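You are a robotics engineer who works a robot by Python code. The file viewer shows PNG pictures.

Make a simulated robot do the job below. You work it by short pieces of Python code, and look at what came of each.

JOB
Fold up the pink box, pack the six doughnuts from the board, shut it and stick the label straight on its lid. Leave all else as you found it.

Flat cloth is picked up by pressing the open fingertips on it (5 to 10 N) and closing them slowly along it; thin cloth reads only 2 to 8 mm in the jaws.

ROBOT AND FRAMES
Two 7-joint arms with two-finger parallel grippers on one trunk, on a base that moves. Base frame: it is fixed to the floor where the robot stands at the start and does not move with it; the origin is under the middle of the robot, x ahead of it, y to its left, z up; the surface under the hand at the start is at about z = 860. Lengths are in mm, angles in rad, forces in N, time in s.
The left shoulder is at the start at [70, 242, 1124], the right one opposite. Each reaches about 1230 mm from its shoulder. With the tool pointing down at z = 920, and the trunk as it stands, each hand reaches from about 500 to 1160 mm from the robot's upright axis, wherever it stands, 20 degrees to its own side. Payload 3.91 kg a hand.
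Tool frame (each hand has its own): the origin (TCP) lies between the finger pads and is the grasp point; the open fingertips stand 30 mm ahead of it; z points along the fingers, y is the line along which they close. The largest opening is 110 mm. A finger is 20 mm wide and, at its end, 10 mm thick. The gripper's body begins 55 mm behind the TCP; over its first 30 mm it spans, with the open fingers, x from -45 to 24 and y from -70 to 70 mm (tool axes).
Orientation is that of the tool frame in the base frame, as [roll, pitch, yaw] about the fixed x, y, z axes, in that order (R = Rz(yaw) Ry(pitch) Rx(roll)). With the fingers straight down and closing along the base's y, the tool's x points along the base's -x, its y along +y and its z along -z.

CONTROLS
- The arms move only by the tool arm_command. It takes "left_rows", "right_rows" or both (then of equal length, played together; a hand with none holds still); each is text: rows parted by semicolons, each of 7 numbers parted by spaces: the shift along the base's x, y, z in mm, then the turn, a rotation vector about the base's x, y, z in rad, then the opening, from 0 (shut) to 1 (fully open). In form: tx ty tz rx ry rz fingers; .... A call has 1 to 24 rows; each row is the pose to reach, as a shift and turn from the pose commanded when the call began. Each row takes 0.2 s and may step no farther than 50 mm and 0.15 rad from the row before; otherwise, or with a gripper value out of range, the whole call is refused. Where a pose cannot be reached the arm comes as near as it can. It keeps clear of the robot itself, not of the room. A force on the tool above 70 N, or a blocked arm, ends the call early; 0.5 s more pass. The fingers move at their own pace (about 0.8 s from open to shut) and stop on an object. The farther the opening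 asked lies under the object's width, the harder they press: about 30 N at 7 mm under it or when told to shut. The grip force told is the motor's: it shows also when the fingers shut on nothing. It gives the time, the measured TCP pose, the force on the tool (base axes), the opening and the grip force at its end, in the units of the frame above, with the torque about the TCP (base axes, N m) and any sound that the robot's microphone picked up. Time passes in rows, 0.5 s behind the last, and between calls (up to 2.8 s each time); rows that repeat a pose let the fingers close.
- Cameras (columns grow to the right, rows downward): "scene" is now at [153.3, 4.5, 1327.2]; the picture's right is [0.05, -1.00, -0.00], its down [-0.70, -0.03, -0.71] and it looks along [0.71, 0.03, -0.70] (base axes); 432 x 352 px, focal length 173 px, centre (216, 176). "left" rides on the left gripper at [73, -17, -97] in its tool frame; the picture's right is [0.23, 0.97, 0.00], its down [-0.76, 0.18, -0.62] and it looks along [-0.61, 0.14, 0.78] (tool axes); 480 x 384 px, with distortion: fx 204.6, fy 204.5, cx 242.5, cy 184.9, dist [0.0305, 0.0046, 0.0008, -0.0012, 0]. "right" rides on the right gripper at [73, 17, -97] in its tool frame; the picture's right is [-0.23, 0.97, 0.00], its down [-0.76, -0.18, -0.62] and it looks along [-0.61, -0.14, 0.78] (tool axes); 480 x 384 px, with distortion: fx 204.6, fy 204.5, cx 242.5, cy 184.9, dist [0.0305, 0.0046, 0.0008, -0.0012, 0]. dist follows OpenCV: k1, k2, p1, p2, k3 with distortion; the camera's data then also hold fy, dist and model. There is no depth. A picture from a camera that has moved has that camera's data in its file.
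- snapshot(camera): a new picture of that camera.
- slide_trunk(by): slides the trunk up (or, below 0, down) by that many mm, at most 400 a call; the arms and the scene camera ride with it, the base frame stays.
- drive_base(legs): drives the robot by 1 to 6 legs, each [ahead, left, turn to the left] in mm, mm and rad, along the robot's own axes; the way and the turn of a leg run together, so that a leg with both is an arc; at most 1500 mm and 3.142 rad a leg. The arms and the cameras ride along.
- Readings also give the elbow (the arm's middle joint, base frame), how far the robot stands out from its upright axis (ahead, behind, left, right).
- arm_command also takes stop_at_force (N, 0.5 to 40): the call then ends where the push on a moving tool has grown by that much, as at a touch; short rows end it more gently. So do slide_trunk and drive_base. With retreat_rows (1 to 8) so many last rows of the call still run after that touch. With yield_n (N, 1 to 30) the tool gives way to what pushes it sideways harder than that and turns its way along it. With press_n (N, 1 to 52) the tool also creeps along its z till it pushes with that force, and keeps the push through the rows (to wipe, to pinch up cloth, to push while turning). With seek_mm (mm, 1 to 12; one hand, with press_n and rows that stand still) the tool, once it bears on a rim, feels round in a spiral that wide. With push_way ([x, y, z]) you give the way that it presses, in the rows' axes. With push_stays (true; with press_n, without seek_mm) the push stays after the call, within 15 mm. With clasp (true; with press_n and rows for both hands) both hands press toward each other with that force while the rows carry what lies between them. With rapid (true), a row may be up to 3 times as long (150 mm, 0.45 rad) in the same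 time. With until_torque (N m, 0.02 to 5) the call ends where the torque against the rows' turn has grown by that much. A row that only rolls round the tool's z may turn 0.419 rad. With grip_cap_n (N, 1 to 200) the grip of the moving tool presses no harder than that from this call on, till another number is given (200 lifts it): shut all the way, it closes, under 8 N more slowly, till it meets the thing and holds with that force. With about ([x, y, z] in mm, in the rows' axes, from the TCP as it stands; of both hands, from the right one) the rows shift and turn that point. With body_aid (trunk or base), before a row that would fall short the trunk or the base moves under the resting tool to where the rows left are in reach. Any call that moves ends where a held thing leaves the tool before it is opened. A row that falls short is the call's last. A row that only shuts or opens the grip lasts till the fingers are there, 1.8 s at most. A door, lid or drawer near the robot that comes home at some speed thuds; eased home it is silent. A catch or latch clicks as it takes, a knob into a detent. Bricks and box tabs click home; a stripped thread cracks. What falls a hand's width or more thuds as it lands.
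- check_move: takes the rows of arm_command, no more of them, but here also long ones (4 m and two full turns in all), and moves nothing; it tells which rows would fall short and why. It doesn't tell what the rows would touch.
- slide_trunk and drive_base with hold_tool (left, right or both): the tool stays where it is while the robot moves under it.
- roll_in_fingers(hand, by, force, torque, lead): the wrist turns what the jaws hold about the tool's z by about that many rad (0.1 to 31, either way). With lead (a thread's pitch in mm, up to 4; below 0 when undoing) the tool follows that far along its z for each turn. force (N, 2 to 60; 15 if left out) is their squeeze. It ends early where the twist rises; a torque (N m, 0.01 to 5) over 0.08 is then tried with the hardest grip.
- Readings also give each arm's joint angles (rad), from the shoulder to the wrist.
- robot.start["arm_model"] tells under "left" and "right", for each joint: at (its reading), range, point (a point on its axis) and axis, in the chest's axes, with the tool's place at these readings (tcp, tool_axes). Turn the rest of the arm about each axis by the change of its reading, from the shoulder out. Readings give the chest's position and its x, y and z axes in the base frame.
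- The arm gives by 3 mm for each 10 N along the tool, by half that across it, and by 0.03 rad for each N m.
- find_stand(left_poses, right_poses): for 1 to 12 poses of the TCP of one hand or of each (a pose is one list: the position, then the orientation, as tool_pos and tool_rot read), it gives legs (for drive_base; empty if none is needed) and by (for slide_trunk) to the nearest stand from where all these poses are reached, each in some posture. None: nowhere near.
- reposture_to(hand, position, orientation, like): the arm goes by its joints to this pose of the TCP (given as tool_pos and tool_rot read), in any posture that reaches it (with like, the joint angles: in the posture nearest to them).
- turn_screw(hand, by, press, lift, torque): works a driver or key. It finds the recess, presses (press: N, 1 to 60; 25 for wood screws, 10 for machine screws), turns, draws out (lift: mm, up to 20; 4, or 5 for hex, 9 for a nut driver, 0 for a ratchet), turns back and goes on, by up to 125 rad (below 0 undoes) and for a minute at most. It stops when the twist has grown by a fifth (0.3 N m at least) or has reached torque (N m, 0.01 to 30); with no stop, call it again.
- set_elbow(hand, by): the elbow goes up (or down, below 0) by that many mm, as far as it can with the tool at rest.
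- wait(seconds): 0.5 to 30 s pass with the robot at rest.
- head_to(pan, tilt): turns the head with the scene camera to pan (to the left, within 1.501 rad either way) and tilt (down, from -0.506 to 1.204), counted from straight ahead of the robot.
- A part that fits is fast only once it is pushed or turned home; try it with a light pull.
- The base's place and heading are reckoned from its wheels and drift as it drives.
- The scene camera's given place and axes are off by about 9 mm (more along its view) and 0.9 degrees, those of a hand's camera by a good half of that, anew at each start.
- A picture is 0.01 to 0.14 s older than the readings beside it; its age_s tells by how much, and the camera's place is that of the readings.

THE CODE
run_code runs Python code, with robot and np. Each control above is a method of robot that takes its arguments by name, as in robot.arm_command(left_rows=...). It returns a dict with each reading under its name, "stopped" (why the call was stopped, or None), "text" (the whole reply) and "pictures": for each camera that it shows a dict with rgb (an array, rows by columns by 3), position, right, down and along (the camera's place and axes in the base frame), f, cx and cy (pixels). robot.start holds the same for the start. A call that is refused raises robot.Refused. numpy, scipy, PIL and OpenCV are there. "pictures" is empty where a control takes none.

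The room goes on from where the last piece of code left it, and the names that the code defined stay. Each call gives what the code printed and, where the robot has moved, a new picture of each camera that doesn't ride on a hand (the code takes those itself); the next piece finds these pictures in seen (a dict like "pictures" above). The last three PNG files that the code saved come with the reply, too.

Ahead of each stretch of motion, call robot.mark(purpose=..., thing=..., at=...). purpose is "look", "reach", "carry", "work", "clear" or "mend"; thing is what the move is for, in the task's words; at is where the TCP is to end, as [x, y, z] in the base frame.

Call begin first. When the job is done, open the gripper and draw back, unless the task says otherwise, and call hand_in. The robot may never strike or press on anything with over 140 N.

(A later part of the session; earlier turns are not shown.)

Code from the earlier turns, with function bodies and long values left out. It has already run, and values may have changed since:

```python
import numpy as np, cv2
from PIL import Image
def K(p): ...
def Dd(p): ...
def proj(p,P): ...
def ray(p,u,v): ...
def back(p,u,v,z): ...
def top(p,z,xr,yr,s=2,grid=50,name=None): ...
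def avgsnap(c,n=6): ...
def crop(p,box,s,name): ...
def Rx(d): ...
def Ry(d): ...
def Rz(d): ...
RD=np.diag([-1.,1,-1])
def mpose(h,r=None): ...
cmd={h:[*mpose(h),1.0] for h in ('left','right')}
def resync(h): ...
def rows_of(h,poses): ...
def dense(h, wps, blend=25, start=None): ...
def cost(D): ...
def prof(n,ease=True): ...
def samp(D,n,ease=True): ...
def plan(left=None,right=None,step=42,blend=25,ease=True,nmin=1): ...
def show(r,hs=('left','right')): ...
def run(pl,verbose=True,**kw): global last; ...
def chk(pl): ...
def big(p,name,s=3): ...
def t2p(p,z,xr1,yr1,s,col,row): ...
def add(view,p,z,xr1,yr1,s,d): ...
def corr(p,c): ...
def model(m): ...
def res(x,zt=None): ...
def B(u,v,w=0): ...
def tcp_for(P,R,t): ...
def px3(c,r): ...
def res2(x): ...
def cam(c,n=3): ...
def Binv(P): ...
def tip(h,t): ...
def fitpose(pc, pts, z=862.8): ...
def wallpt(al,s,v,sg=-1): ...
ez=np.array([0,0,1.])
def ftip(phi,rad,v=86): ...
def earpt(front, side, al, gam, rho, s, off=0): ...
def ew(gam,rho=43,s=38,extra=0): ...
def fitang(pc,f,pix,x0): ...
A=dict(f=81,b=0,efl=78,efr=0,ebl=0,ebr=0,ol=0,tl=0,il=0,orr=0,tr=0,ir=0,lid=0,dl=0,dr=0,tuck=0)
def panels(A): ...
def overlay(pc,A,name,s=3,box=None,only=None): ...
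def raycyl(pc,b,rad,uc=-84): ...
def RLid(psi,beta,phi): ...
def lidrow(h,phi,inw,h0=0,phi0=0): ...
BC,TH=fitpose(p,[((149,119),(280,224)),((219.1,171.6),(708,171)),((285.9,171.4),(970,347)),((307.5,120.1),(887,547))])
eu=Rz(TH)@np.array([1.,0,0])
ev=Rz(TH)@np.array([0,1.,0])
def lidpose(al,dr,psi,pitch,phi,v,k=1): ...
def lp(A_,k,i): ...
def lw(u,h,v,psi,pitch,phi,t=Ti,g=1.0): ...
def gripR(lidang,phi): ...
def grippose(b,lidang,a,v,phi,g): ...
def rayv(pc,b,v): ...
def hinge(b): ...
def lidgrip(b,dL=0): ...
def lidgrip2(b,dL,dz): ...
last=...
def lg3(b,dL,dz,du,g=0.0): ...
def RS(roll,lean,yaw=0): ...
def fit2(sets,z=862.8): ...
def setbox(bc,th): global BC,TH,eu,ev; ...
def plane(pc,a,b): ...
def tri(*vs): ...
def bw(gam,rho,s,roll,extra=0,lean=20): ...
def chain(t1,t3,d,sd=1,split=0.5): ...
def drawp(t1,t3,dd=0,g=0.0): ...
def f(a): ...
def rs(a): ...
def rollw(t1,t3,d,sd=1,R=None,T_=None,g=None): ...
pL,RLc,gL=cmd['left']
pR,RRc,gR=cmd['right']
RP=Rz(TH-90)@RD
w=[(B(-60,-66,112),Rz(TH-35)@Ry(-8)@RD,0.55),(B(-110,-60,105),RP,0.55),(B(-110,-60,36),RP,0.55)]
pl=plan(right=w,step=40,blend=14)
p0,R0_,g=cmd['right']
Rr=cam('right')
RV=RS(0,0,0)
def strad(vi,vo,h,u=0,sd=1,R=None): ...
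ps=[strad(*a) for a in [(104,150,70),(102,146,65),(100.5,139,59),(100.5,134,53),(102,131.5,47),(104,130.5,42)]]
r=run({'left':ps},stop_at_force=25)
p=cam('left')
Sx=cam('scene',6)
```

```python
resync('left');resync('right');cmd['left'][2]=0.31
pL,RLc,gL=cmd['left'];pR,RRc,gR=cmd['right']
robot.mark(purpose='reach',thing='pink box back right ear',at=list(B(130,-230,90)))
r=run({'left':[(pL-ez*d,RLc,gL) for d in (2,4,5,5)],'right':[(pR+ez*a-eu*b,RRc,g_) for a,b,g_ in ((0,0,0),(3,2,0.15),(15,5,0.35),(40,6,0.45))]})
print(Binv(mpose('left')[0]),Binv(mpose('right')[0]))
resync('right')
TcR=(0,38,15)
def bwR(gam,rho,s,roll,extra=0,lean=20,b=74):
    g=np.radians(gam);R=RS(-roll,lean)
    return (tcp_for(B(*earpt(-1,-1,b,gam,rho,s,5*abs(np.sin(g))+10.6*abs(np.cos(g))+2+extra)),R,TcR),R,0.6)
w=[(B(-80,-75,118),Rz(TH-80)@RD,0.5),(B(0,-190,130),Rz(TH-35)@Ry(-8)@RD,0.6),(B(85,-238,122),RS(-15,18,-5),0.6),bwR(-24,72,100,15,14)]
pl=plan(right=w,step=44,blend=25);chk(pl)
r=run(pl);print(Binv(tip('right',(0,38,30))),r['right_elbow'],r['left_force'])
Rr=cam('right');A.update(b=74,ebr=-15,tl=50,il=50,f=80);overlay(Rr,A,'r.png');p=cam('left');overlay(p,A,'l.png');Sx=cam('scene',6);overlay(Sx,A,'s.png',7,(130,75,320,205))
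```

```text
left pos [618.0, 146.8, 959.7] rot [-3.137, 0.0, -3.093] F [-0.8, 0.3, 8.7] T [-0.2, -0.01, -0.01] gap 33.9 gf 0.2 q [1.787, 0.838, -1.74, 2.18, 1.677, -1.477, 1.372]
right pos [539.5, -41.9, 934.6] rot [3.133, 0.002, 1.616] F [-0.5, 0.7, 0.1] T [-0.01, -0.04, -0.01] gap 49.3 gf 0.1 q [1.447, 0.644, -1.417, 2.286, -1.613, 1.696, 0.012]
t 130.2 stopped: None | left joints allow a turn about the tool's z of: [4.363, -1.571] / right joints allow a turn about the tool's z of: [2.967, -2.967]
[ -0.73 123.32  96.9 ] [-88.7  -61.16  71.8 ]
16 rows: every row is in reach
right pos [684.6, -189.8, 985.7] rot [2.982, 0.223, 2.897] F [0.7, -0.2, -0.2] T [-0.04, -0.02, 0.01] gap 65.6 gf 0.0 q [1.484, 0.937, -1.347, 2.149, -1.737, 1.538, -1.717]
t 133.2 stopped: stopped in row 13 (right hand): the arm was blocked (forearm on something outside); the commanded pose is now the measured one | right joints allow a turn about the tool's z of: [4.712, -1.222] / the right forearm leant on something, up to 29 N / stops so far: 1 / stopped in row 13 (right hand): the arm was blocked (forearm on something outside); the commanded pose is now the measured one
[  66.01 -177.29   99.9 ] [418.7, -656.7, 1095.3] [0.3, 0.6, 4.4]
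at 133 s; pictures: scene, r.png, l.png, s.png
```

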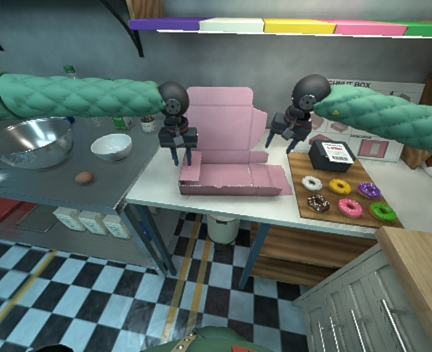

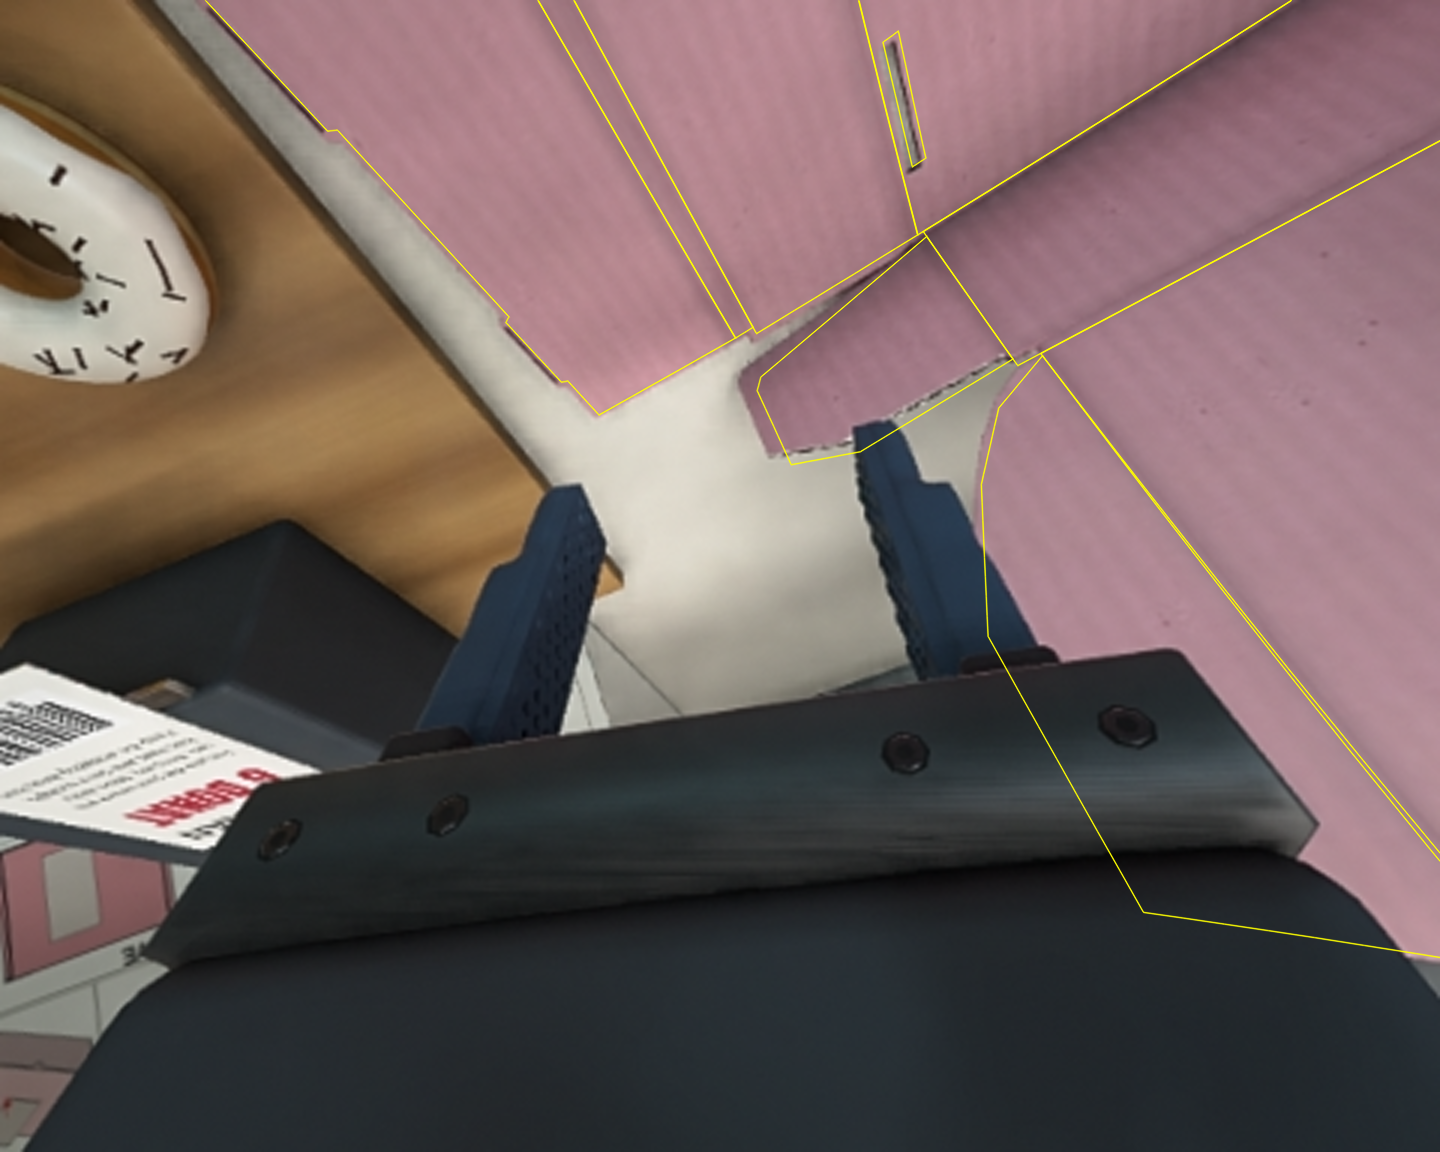

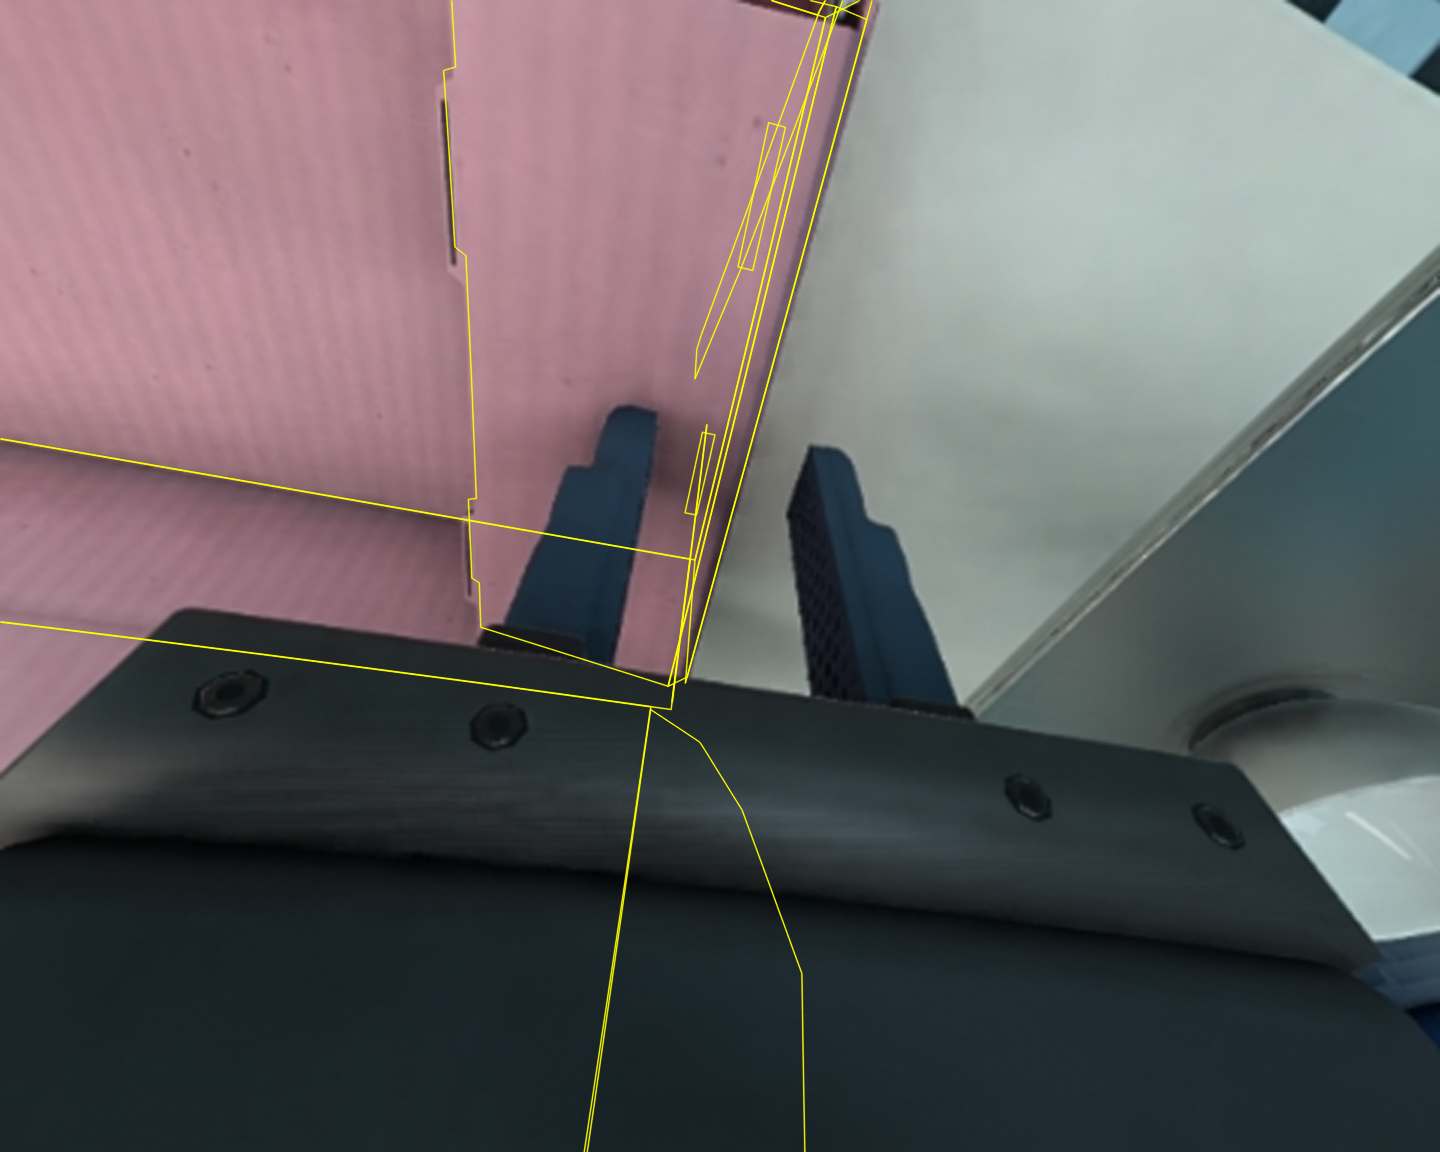

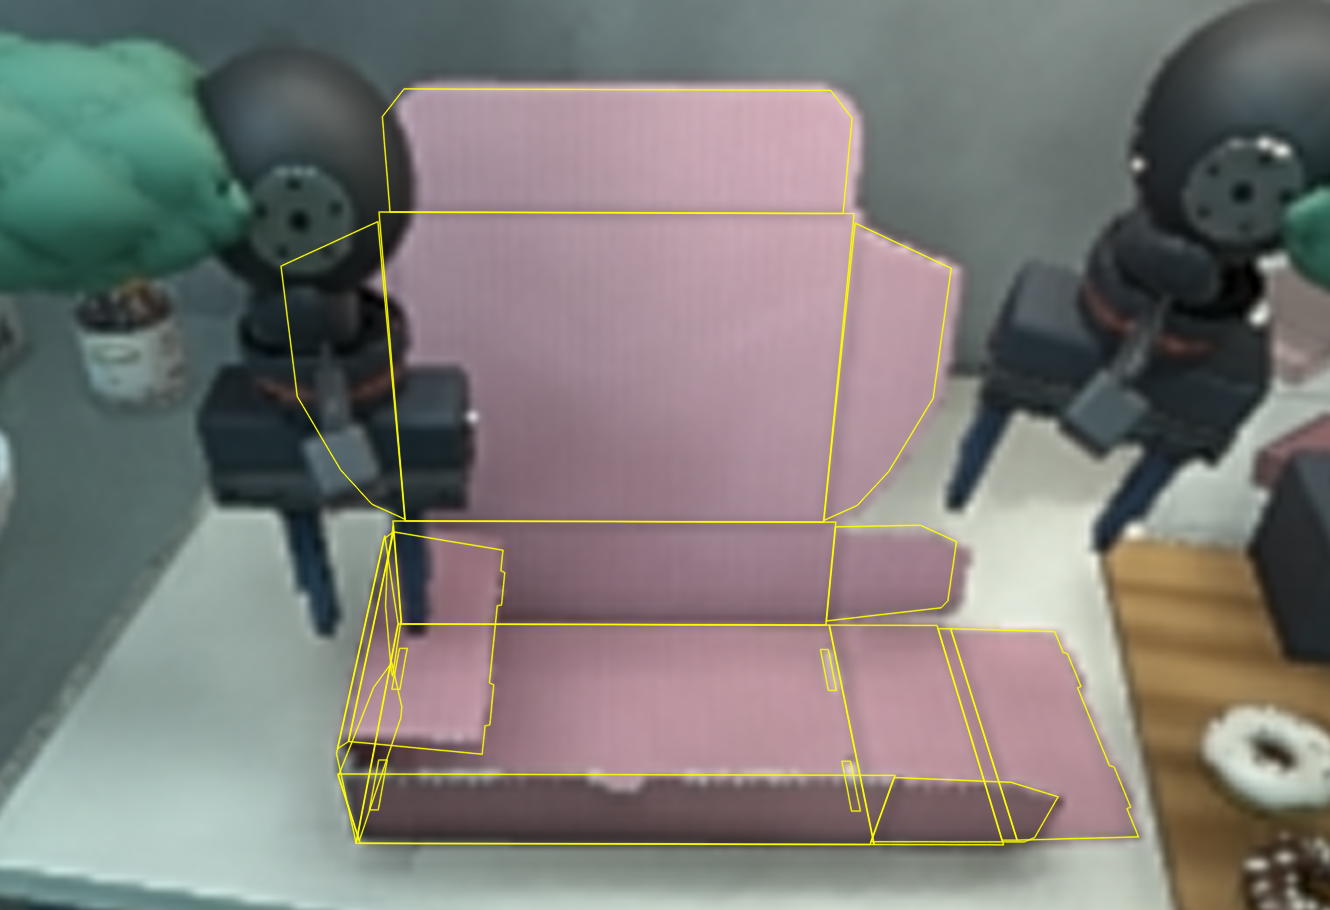

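```python
import inspect
print(A)
print({k:last[k] for k in last if k not in ('pictures',)})
ps=cam('scene');pl_=cam('left');pr=cam('right')
Image.fromarray(cv2.resize(ps['rgb'],None,fx=3,fy=3,interpolation=cv2.INTER_CUBIC)).save('s.png')
Image.fromarray(cv2.resize(pl_['rgb'],None,fx=3,fy=3,interpolation=cv2.INTER_CUBIC)).save('l.png')
Image.fromarray(cv2.resize(pr['rgb'],None,fx=3,fy=3,interpolation=cv2.INTER_CUBIC)).save('r.png')
```

```text
{'f': 80, 'b': 74, 'efl': 100, 'efr': 0, 'ebl': 95, 'ebr': -15, 'ol': 90, 'tl': 50, 'il': 50, 'orr': 0, 'tr': 0, 'ir': 0, 'lid': 2, 'dl': 0, 'dr': 0, 'tuck': 0}
{'stopped': 'stopped in row 13 (right hand): the arm was blocked (forearm on something outside); the commanded pose is now the measured one', 'text': "clock: 133.2\nleft_tool_pos: [618.9, 146.4, 961.3]\nleft_tool_rot: [-3.136, -0.002, -3.096]\nleft_force: [0.3, 0.6, 4.4]\nleft_ft_torque: [-0.09, 0.03, 0.0]\nleft_finger_gap: 33.8\nleft_gripper_force: 0.0\nleft_joint angles: [1.787, 0.838, -1.74, 2.178, 1.679, -1.477, 1.372]\nleft_elbow: [450.2, 620.7, 1196.4]\nright_tool_pos: [684.6, -189.8, 985.7]\nright_tool_rot: [2.982, 0.223, 2.897]\nright_force: [0.7, -0.2, -0.2]\nright_ft_torque: [-0.04, -0.02, 0.01]\nright_finger_gap: 65.6\nright_gripper_force: 0.0\nright_joint angles: [1.484, 0.937, -1.347, 2.149, -1.737, 1.538, -1.717]\nright_elbow: [418.7, -656.7, 1095.3]\nright joints allow a turn about the tool's z of: [4.712, -1.222]\nthe right forearm leant on something, up to 29 N\ntrunk travel left (down, up): [-563.0, 377.0]\nrobot x, y, heading: [-3.6, -1.3, 0.001]\nstands out: [716.0, 270.0, 704.0, 742.0]\nchest position: [9.6, 0.7, 1117.2]\nchest axes: [[1.0, -0.0002, -0.0086], [0.0002, 1.0, -0.0003], [0.0086, 0.0003, 1.0]]\nhead pan, tilt: [0.047, 0.771]\nstops so far: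 1\nstopped in row 13 (right hand): the arm was blocked (forearm on something outside); the commanded pose is now the measured one", 'clock': 133.2, 'left_tool_pos': [618.9, 146.4, 961.3], 'left_tool_rot': [-3.136, -0.002, -3.096], 'left_force': [0.3, 0.6, 4.4], 'left_ft_torque': [-0.09, 0.03, 0.0], 'left_finger_gap': 33.8, 'left_gripper_force': 0.0, 'left_joint angles': [1.787, 0.838, -1.74, 2.178, 1.679, -1.477, 1.372], 'left_elbow': [450.2, 620.7, 1196.4], 'right_tool_pos': [684.6, -189.8, 985.7], 'right_tool_rot': [2.982, 0.223, 2.897], 'right_force': [0.7, -0.2, -0.2], 'right_ft_torque': [-0.04, -0.02, 0.01], 'right_finger_gap': 65.6, 'right_gripper_force': 0.0, 'right_joint angles': [1.484, 0.937, -1.347, 2.149, -1.737, 1.538, -1.717], 'right_elbow': [418.7, -656.7, 1095.3], "right joints allow a turn about the tool's z of": [4.712, -1.222], 'the right forearm leant on something, up to 29 N': '', 'trunk travel left (down, up)': [-563.0, 377.0], 'robot x, y, heading': [-3.6, -1.3, 0.001], 'stands out': [716.0, 270.0, 704.0, 742.0], 'chest position': [9.6, 0.7, 1117.2], 'chest axes': [[1.0, -0.0002, -0.0086], [0.0002, 1.0, -0.0003], [0.0086, 0.0003, 1.0]], 'head pan, tilt': [0.047, 0.771], 'stops so far': 1, 'stopped in row 13 (right hand)': 'the arm was blocked (forearm on something outside); the commanded pose is now the measured one'}
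at 133 s; pictures: s.png, l.png, r.png
```

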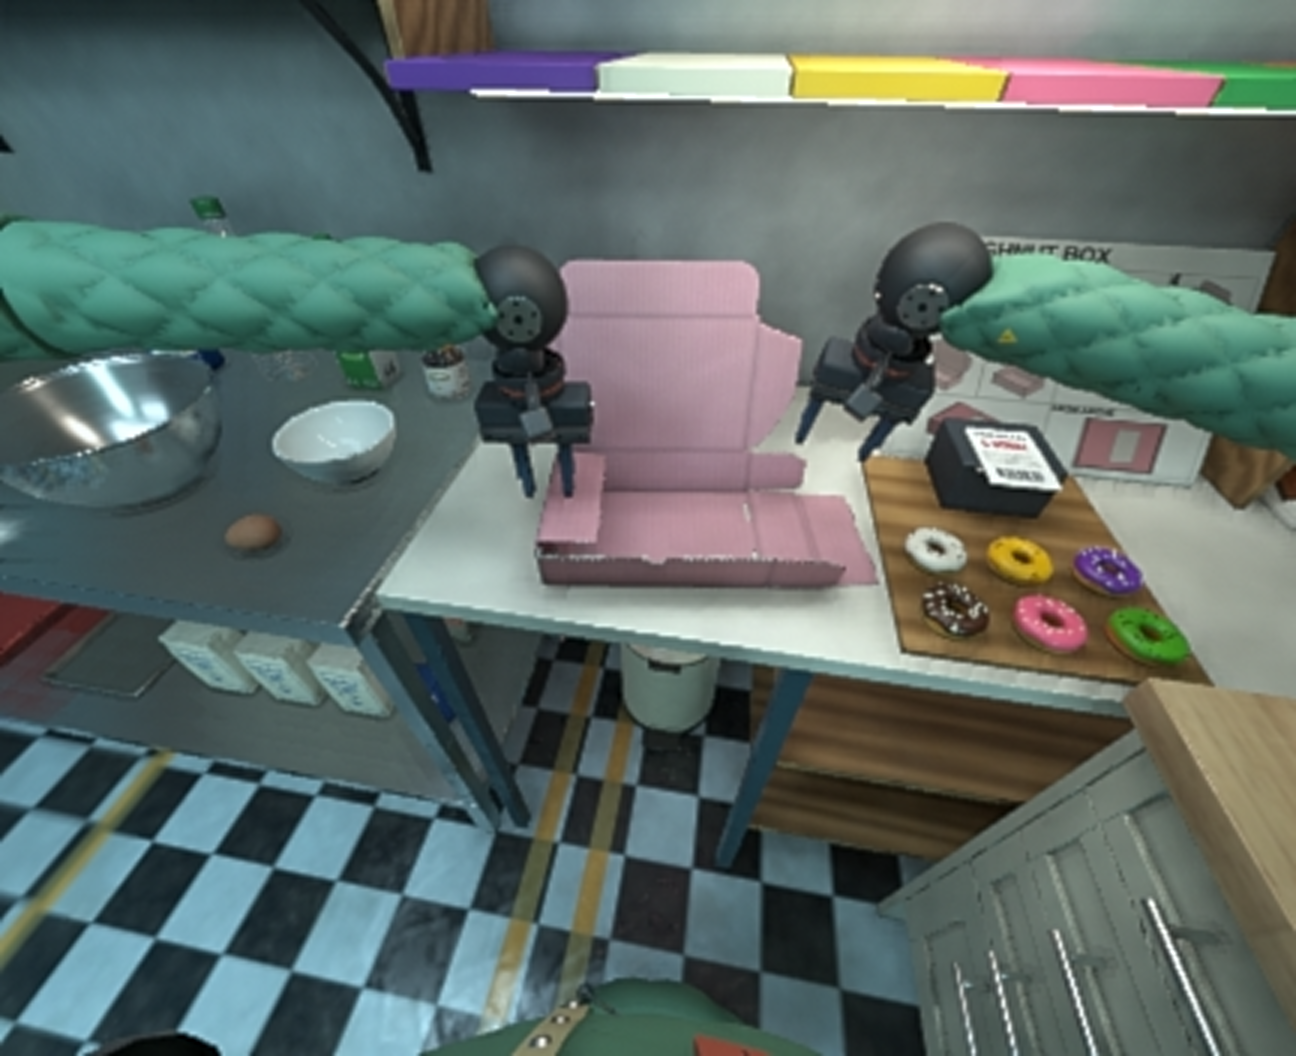

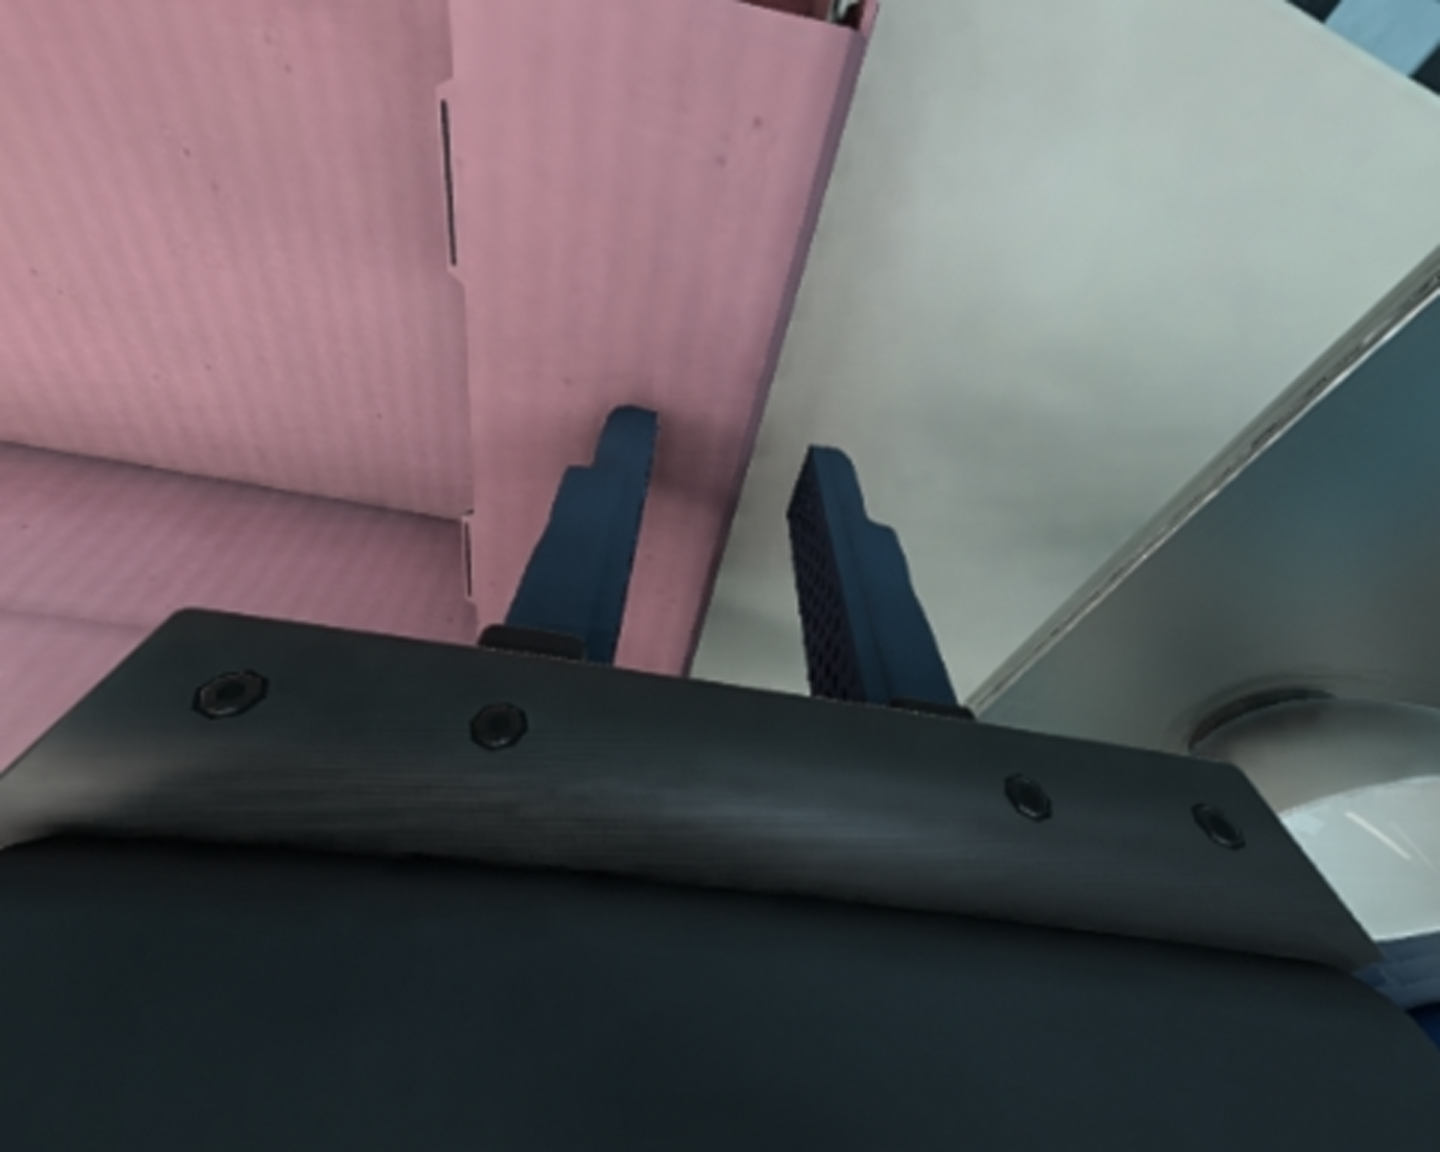

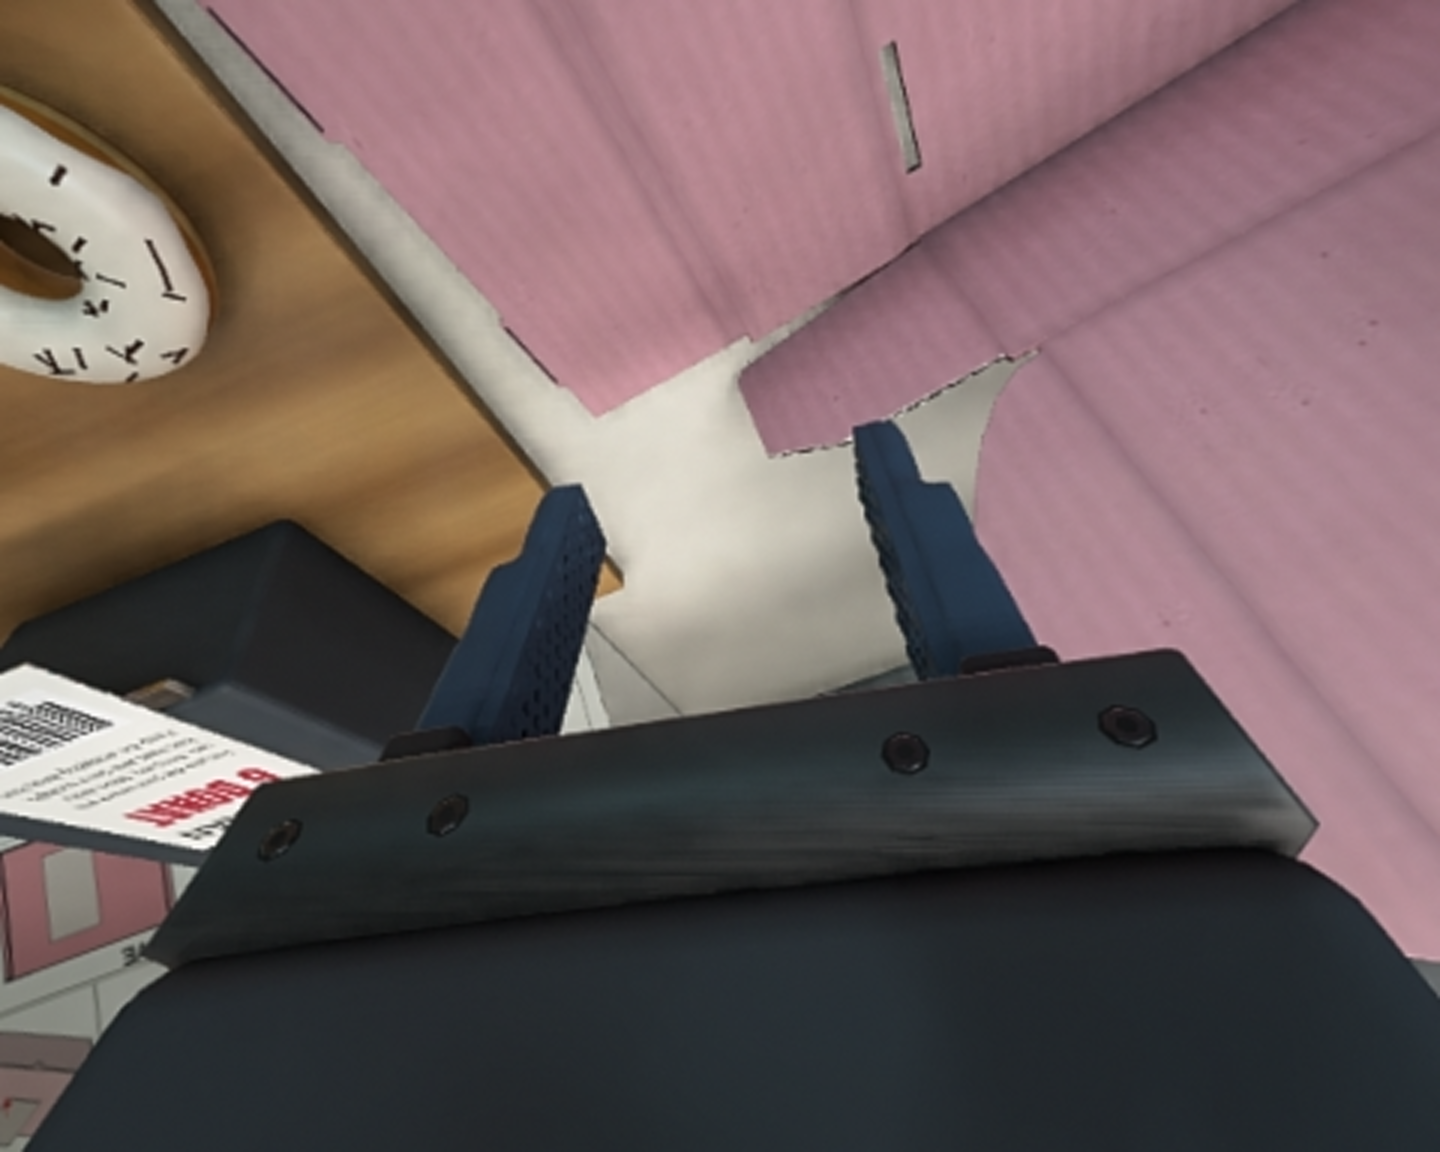

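```python
robot.mark(purpose='look',thing='what the right forearm met',at=[684.6,-189.8,985.7])
r=robot.head_to(pan=-0.95,tilt=0.35); last=r
pR=cam('scene')
im=cv2.resize(pR['rgb'],None,fx=3,fy=3,interpolation=cv2.INTER_CUBIC)
uv=proj(pR,[r['right_elbow']])[0]*3+1
cv2.drawMarker(im,tuple(int(a) for a in uv),(255,0,0),cv2.MARKER_CROSS,15,2)
Image.fromarray(im).save('s.png');print(pR['position'],pR['along'],uv)
```

```text
[ 124.53  -86.03 1371.  ] [ 0.55 -0.77 -0.34] [717.93 563.66]
at 135 s; pictures: scene, s.png
```

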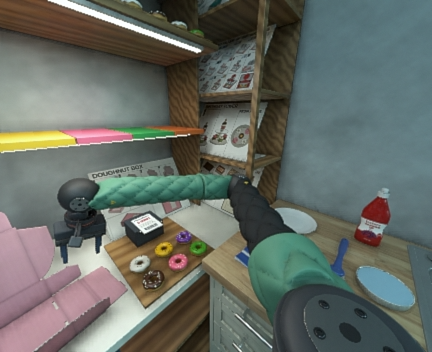

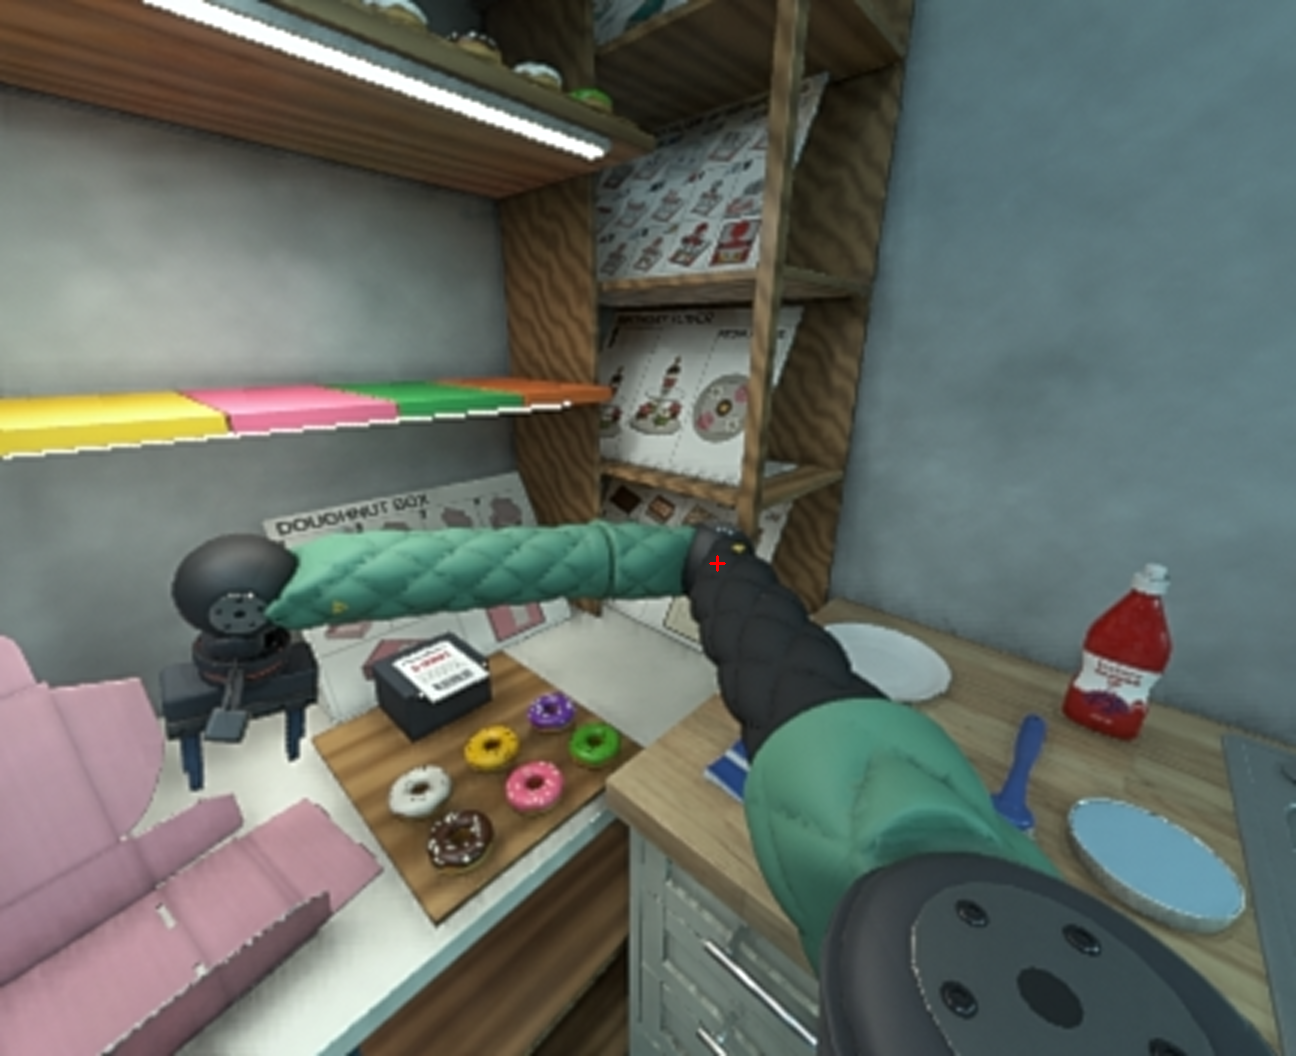

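```python
for n,(c,r_,z) in dict(leftpanel_foot=(598,612,860.5),leftpanel_back=(545,575,860.5),right_foot=(826,600,900),counter_corner=(610,778,900),counter_corner2=(610,778,920),board_fl=(437,921,876),board_bl=(313,740,876),board_br=(500,652,876)).items():
    print(n,back(pR,*px3(c,r_),z).round(0))
print('counter corner tri',tri((pR,(610,778)),(ps,(1150,680))))
print('orange corner',tri((pR,(228,408)),(ps,(1005,70))))
for c,r_ in [(750,520),(762,350),(785,50)]:
    d=ray(pR,*px3(c,r_));print([ (pR['position']+d*(y-pR['position'][1])/d[1]).round(0).tolist() for y in (-680,-700,-720)])
for nm,a,b in [('white',(420,788),(936,547)),('yellow',(492,745),(1020,556)),('purple',(551,709),(1108,567)),('brown',(461,836),(956,606)),('pink',(535,783),(1050,620)),('green',(595,742),(1148,632))]:
    print(nm,tri((pR,a),(ps,b)).round(0),back(pR,*px3(*a),900).round(0),back(ps,*px3(*b),900).round(0))
big(pR,(190,120,300,230),'c.png',8) if False else None
Image.fromarray(cv2.resize(pR['rgb'][120:230,190:300],None,fx=9,fy=9,interpolation=cv2.INTER_CUBIC)).save('c.png')
am=robot.start['arm_model']['right'];print(am)
```

```text
leftpanel_foot [ 744. -781.  860.]
leftpanel_back [ 958. -840.  860.]
right_foot [  371. -1032.   900.]
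counter_corner [ 428. -440.  900.]
counter_corner2 [ 415. -425.  920.]
board_fl [ 464. -239.  876.]
board_bl [ 797. -276.  876.]
board_br [ 766. -556.  876.]
counter corner tri [ 425.36 -438.46  901.47]
orange corner [ 771.82 -270.33 1302.6 ]
[[388.0, -680.0, 1157.0], [397.0, -700.0, 1149.0], [406.0, -720.0, 1142.0]]
[[391.0, -680.0, 1364.0], [400.0, -700.0, 1364.0], [409.0, -720.0, 1364.0]]
[[392.0, -680.0, 1643.0], [401.0, -700.0, 1652.0], [410.0, -720.0, 1661.0]]
white [ 590. -304.  897.] [ 590. -304.  900.] [ 585. -302.  900.]
yellow [ 582. -396.  896.] [ 579. -394.  900.] [ 576. -392.  900.]
purple [ 571. -487.  896.] [ 569. -484.  900.] [ 565. -481.  900.]
brown [ 503. -295.  898.] [ 501. -294.  900.] [ 501. -293.  900.]
pink [ 495. -388.  894.] [ 492. -384.  900.] [ 488. -381.  900.]
green [ 484. -478.  894.] [ 480. -473.  900.] [ 478. -471.  900.]
{'at': [1.16745, 0.86551, -0.90199, 1.83033, -1.75214, 1.96629, -2.30261], 'range': [[-1.15192, 2.96706], [-0.40143, 2.56563], [-2.56563, 2.56563], [0.03491, 2.51327], [-2.86234, 2.86234], [-2.00713, 2.00713], [-3.00197, 3.00197]], 'point': [[59.6, -156.1, 1.3], [59.6, -242.7, 1.3], [156.7, -366.2, -39.2], [412.6, -635.6, -120.7], [539.0, -548.4, -63.1], [746.0, -315.2, 71.2], [746.9, -315.2, 16.2]], 'axis': [[0.0, -1.0, -0.0002], [-0.3839, 0.0002, -0.9234], [0.5985, -0.7614, -0.249], [-0.1348, -0.4021, 0.9056], [0.6096, 0.6869, 0.3957], [-0.744, 0.668, -0.0133], [0.0175, -0.0004, -0.9998]], 'slides': [False, False, False, False, False, False, False], 'tcp': [749.3, -315.3, -118.8], 'tool_axes': [[-0.9998, -0.0004, -0.0175], [-0.0004, 1.0, -0.0004], [0.0175, -0.0004, -0.9998]]}
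at 135 s; pictures: c.png
```

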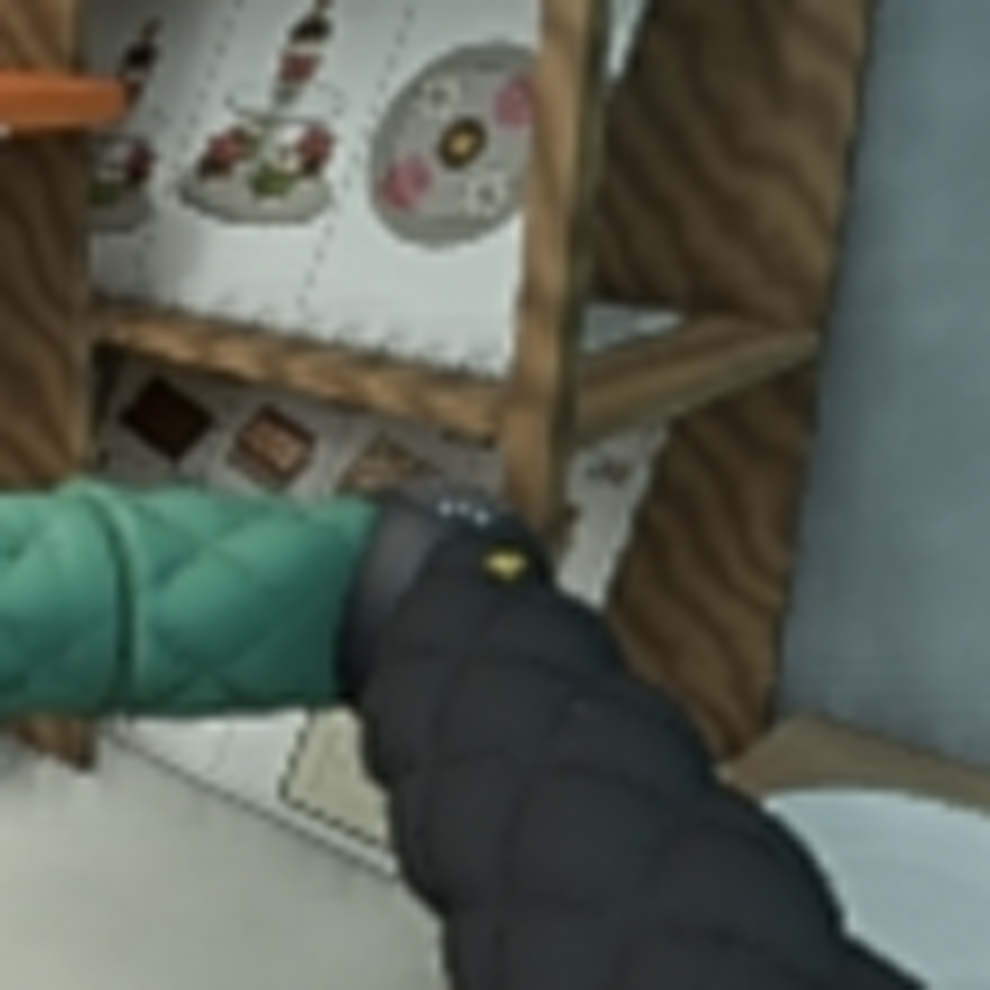

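```python
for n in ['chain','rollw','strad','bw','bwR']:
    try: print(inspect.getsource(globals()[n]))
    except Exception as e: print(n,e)
import linecache
keys=sorted([k for k in linecache.cache if k.startswith('code')],key=lambda s:int(s[4:]))
print(keys[-8:])
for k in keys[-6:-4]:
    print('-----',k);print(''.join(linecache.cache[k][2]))
print('bottle',back(pR,*px3(1105,725),901),'plate',back(pR,*px3(890,660),905))
```

```text
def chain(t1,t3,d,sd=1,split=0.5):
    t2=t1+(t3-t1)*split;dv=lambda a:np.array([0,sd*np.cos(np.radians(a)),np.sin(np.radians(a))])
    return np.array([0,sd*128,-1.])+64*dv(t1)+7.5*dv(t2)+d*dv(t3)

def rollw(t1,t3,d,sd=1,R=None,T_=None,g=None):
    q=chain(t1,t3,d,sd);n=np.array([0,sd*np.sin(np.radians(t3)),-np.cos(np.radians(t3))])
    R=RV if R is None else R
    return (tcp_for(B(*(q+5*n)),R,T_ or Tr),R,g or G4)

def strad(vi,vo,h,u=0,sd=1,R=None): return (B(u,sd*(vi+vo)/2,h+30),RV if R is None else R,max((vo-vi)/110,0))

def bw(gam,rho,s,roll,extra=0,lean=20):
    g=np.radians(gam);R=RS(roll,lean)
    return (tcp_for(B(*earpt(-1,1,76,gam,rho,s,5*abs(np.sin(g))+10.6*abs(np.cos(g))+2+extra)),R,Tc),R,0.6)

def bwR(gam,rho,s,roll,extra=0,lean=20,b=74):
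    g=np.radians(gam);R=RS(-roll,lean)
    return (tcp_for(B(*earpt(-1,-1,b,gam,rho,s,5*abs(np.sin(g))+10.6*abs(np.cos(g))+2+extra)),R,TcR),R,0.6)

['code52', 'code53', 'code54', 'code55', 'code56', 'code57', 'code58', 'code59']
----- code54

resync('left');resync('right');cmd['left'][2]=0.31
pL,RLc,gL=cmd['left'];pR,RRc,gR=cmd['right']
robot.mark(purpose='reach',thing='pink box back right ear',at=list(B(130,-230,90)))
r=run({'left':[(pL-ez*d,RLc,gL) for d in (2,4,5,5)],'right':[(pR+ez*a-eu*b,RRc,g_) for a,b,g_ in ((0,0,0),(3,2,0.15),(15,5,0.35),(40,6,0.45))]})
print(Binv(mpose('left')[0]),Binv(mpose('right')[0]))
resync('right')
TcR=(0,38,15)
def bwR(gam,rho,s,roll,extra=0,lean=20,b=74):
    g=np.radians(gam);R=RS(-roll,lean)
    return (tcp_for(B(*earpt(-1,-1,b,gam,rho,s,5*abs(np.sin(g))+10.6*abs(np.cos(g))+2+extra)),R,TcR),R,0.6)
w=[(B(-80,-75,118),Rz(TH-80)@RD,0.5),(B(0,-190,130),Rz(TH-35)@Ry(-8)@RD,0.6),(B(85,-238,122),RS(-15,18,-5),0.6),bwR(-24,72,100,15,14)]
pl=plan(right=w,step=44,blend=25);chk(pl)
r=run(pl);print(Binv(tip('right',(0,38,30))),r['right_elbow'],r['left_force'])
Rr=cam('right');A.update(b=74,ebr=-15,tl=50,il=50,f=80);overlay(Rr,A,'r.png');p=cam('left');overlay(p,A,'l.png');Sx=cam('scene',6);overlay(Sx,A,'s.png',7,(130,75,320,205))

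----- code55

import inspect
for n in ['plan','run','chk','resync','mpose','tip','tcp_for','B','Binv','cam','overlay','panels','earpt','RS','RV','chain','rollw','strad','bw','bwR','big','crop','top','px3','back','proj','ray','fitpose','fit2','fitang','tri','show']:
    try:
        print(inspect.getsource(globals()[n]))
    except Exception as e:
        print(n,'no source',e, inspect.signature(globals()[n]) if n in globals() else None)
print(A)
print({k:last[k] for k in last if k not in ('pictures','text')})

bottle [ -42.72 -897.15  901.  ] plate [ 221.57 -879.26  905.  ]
at 135 s; pictures: none, as the robot has not moved
```

```python
keys=sorted([k for k in linecache.cache if k.startswith('code')],key=lambda s:int(s[4:]))
robot.mark(purpose='mend',thing='stand clear of the shelf post',at=[684.6,-189.8,985.7])
r=robot.drive_base(legs=[[0,90,0]],hold_tool='both'); last=r
print(r['text'])
r=robot.head_to(pan=-0.1,tilt=0.771); last=r
Sx=cam('scene',6);overlay(Sx,A,'s.png',6,(110,70,330,215))
p=cam('left');overlay(p,A,'l.png');Rr=cam('right');overlay(Rr,A,'r.png')
```

```text
clock: 137.2
left_tool_pos: [618.8, 146.2, 961.8]
left_tool_rot: [-3.136, 0.0, -3.092]
left_force: [1.4, 0.0, 3.6]
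left_ft_torque: [-0.09, -0.06, -0.02]
left_finger_gap: 33.8
left_gripper_force: 0.1
left_joint angles: [1.78, 0.661, -1.717, 2.128, 1.693, -1.463, 1.496]
left_elbow: [507.6, 635.1, 1201.0]
right_tool_pos: [685.6, -190.8, 985.1]
right_tool_rot: [2.982, 0.221, 2.897]
right_force: [-0.6, 0.3, 0.4]
right_ft_torque: [0.03, 0.03, 0.0]
right_finger_gap: 65.6
right_gripper_force: 0.1
right_joint angles: [1.48, 1.096, -1.339, 2.145, -1.696, 1.503, -1.873]
right_elbow: [350.6, -616.3, 1095.6]
the right forearm leant on something, up to 9 N
trunk travel left (down, up): [-560.0, 380.0]
robot x, y, heading: [-0.6, 87.1, 0.004]
stands out: [716.0, 270.0, 627.0, 795.0]
chest position: [10.2, 87.4, 1113.9]
chest axes: [[1.0, 0.0026, -0.0087], [-0.0026, 1.0, 0.001], [0.0087, -0.0009, 1.0]]
head pan, tilt: [-0.949, 0.349]
stops so far: 1
at 139 s; pictures: scene, s.png, l.png, r.png
```

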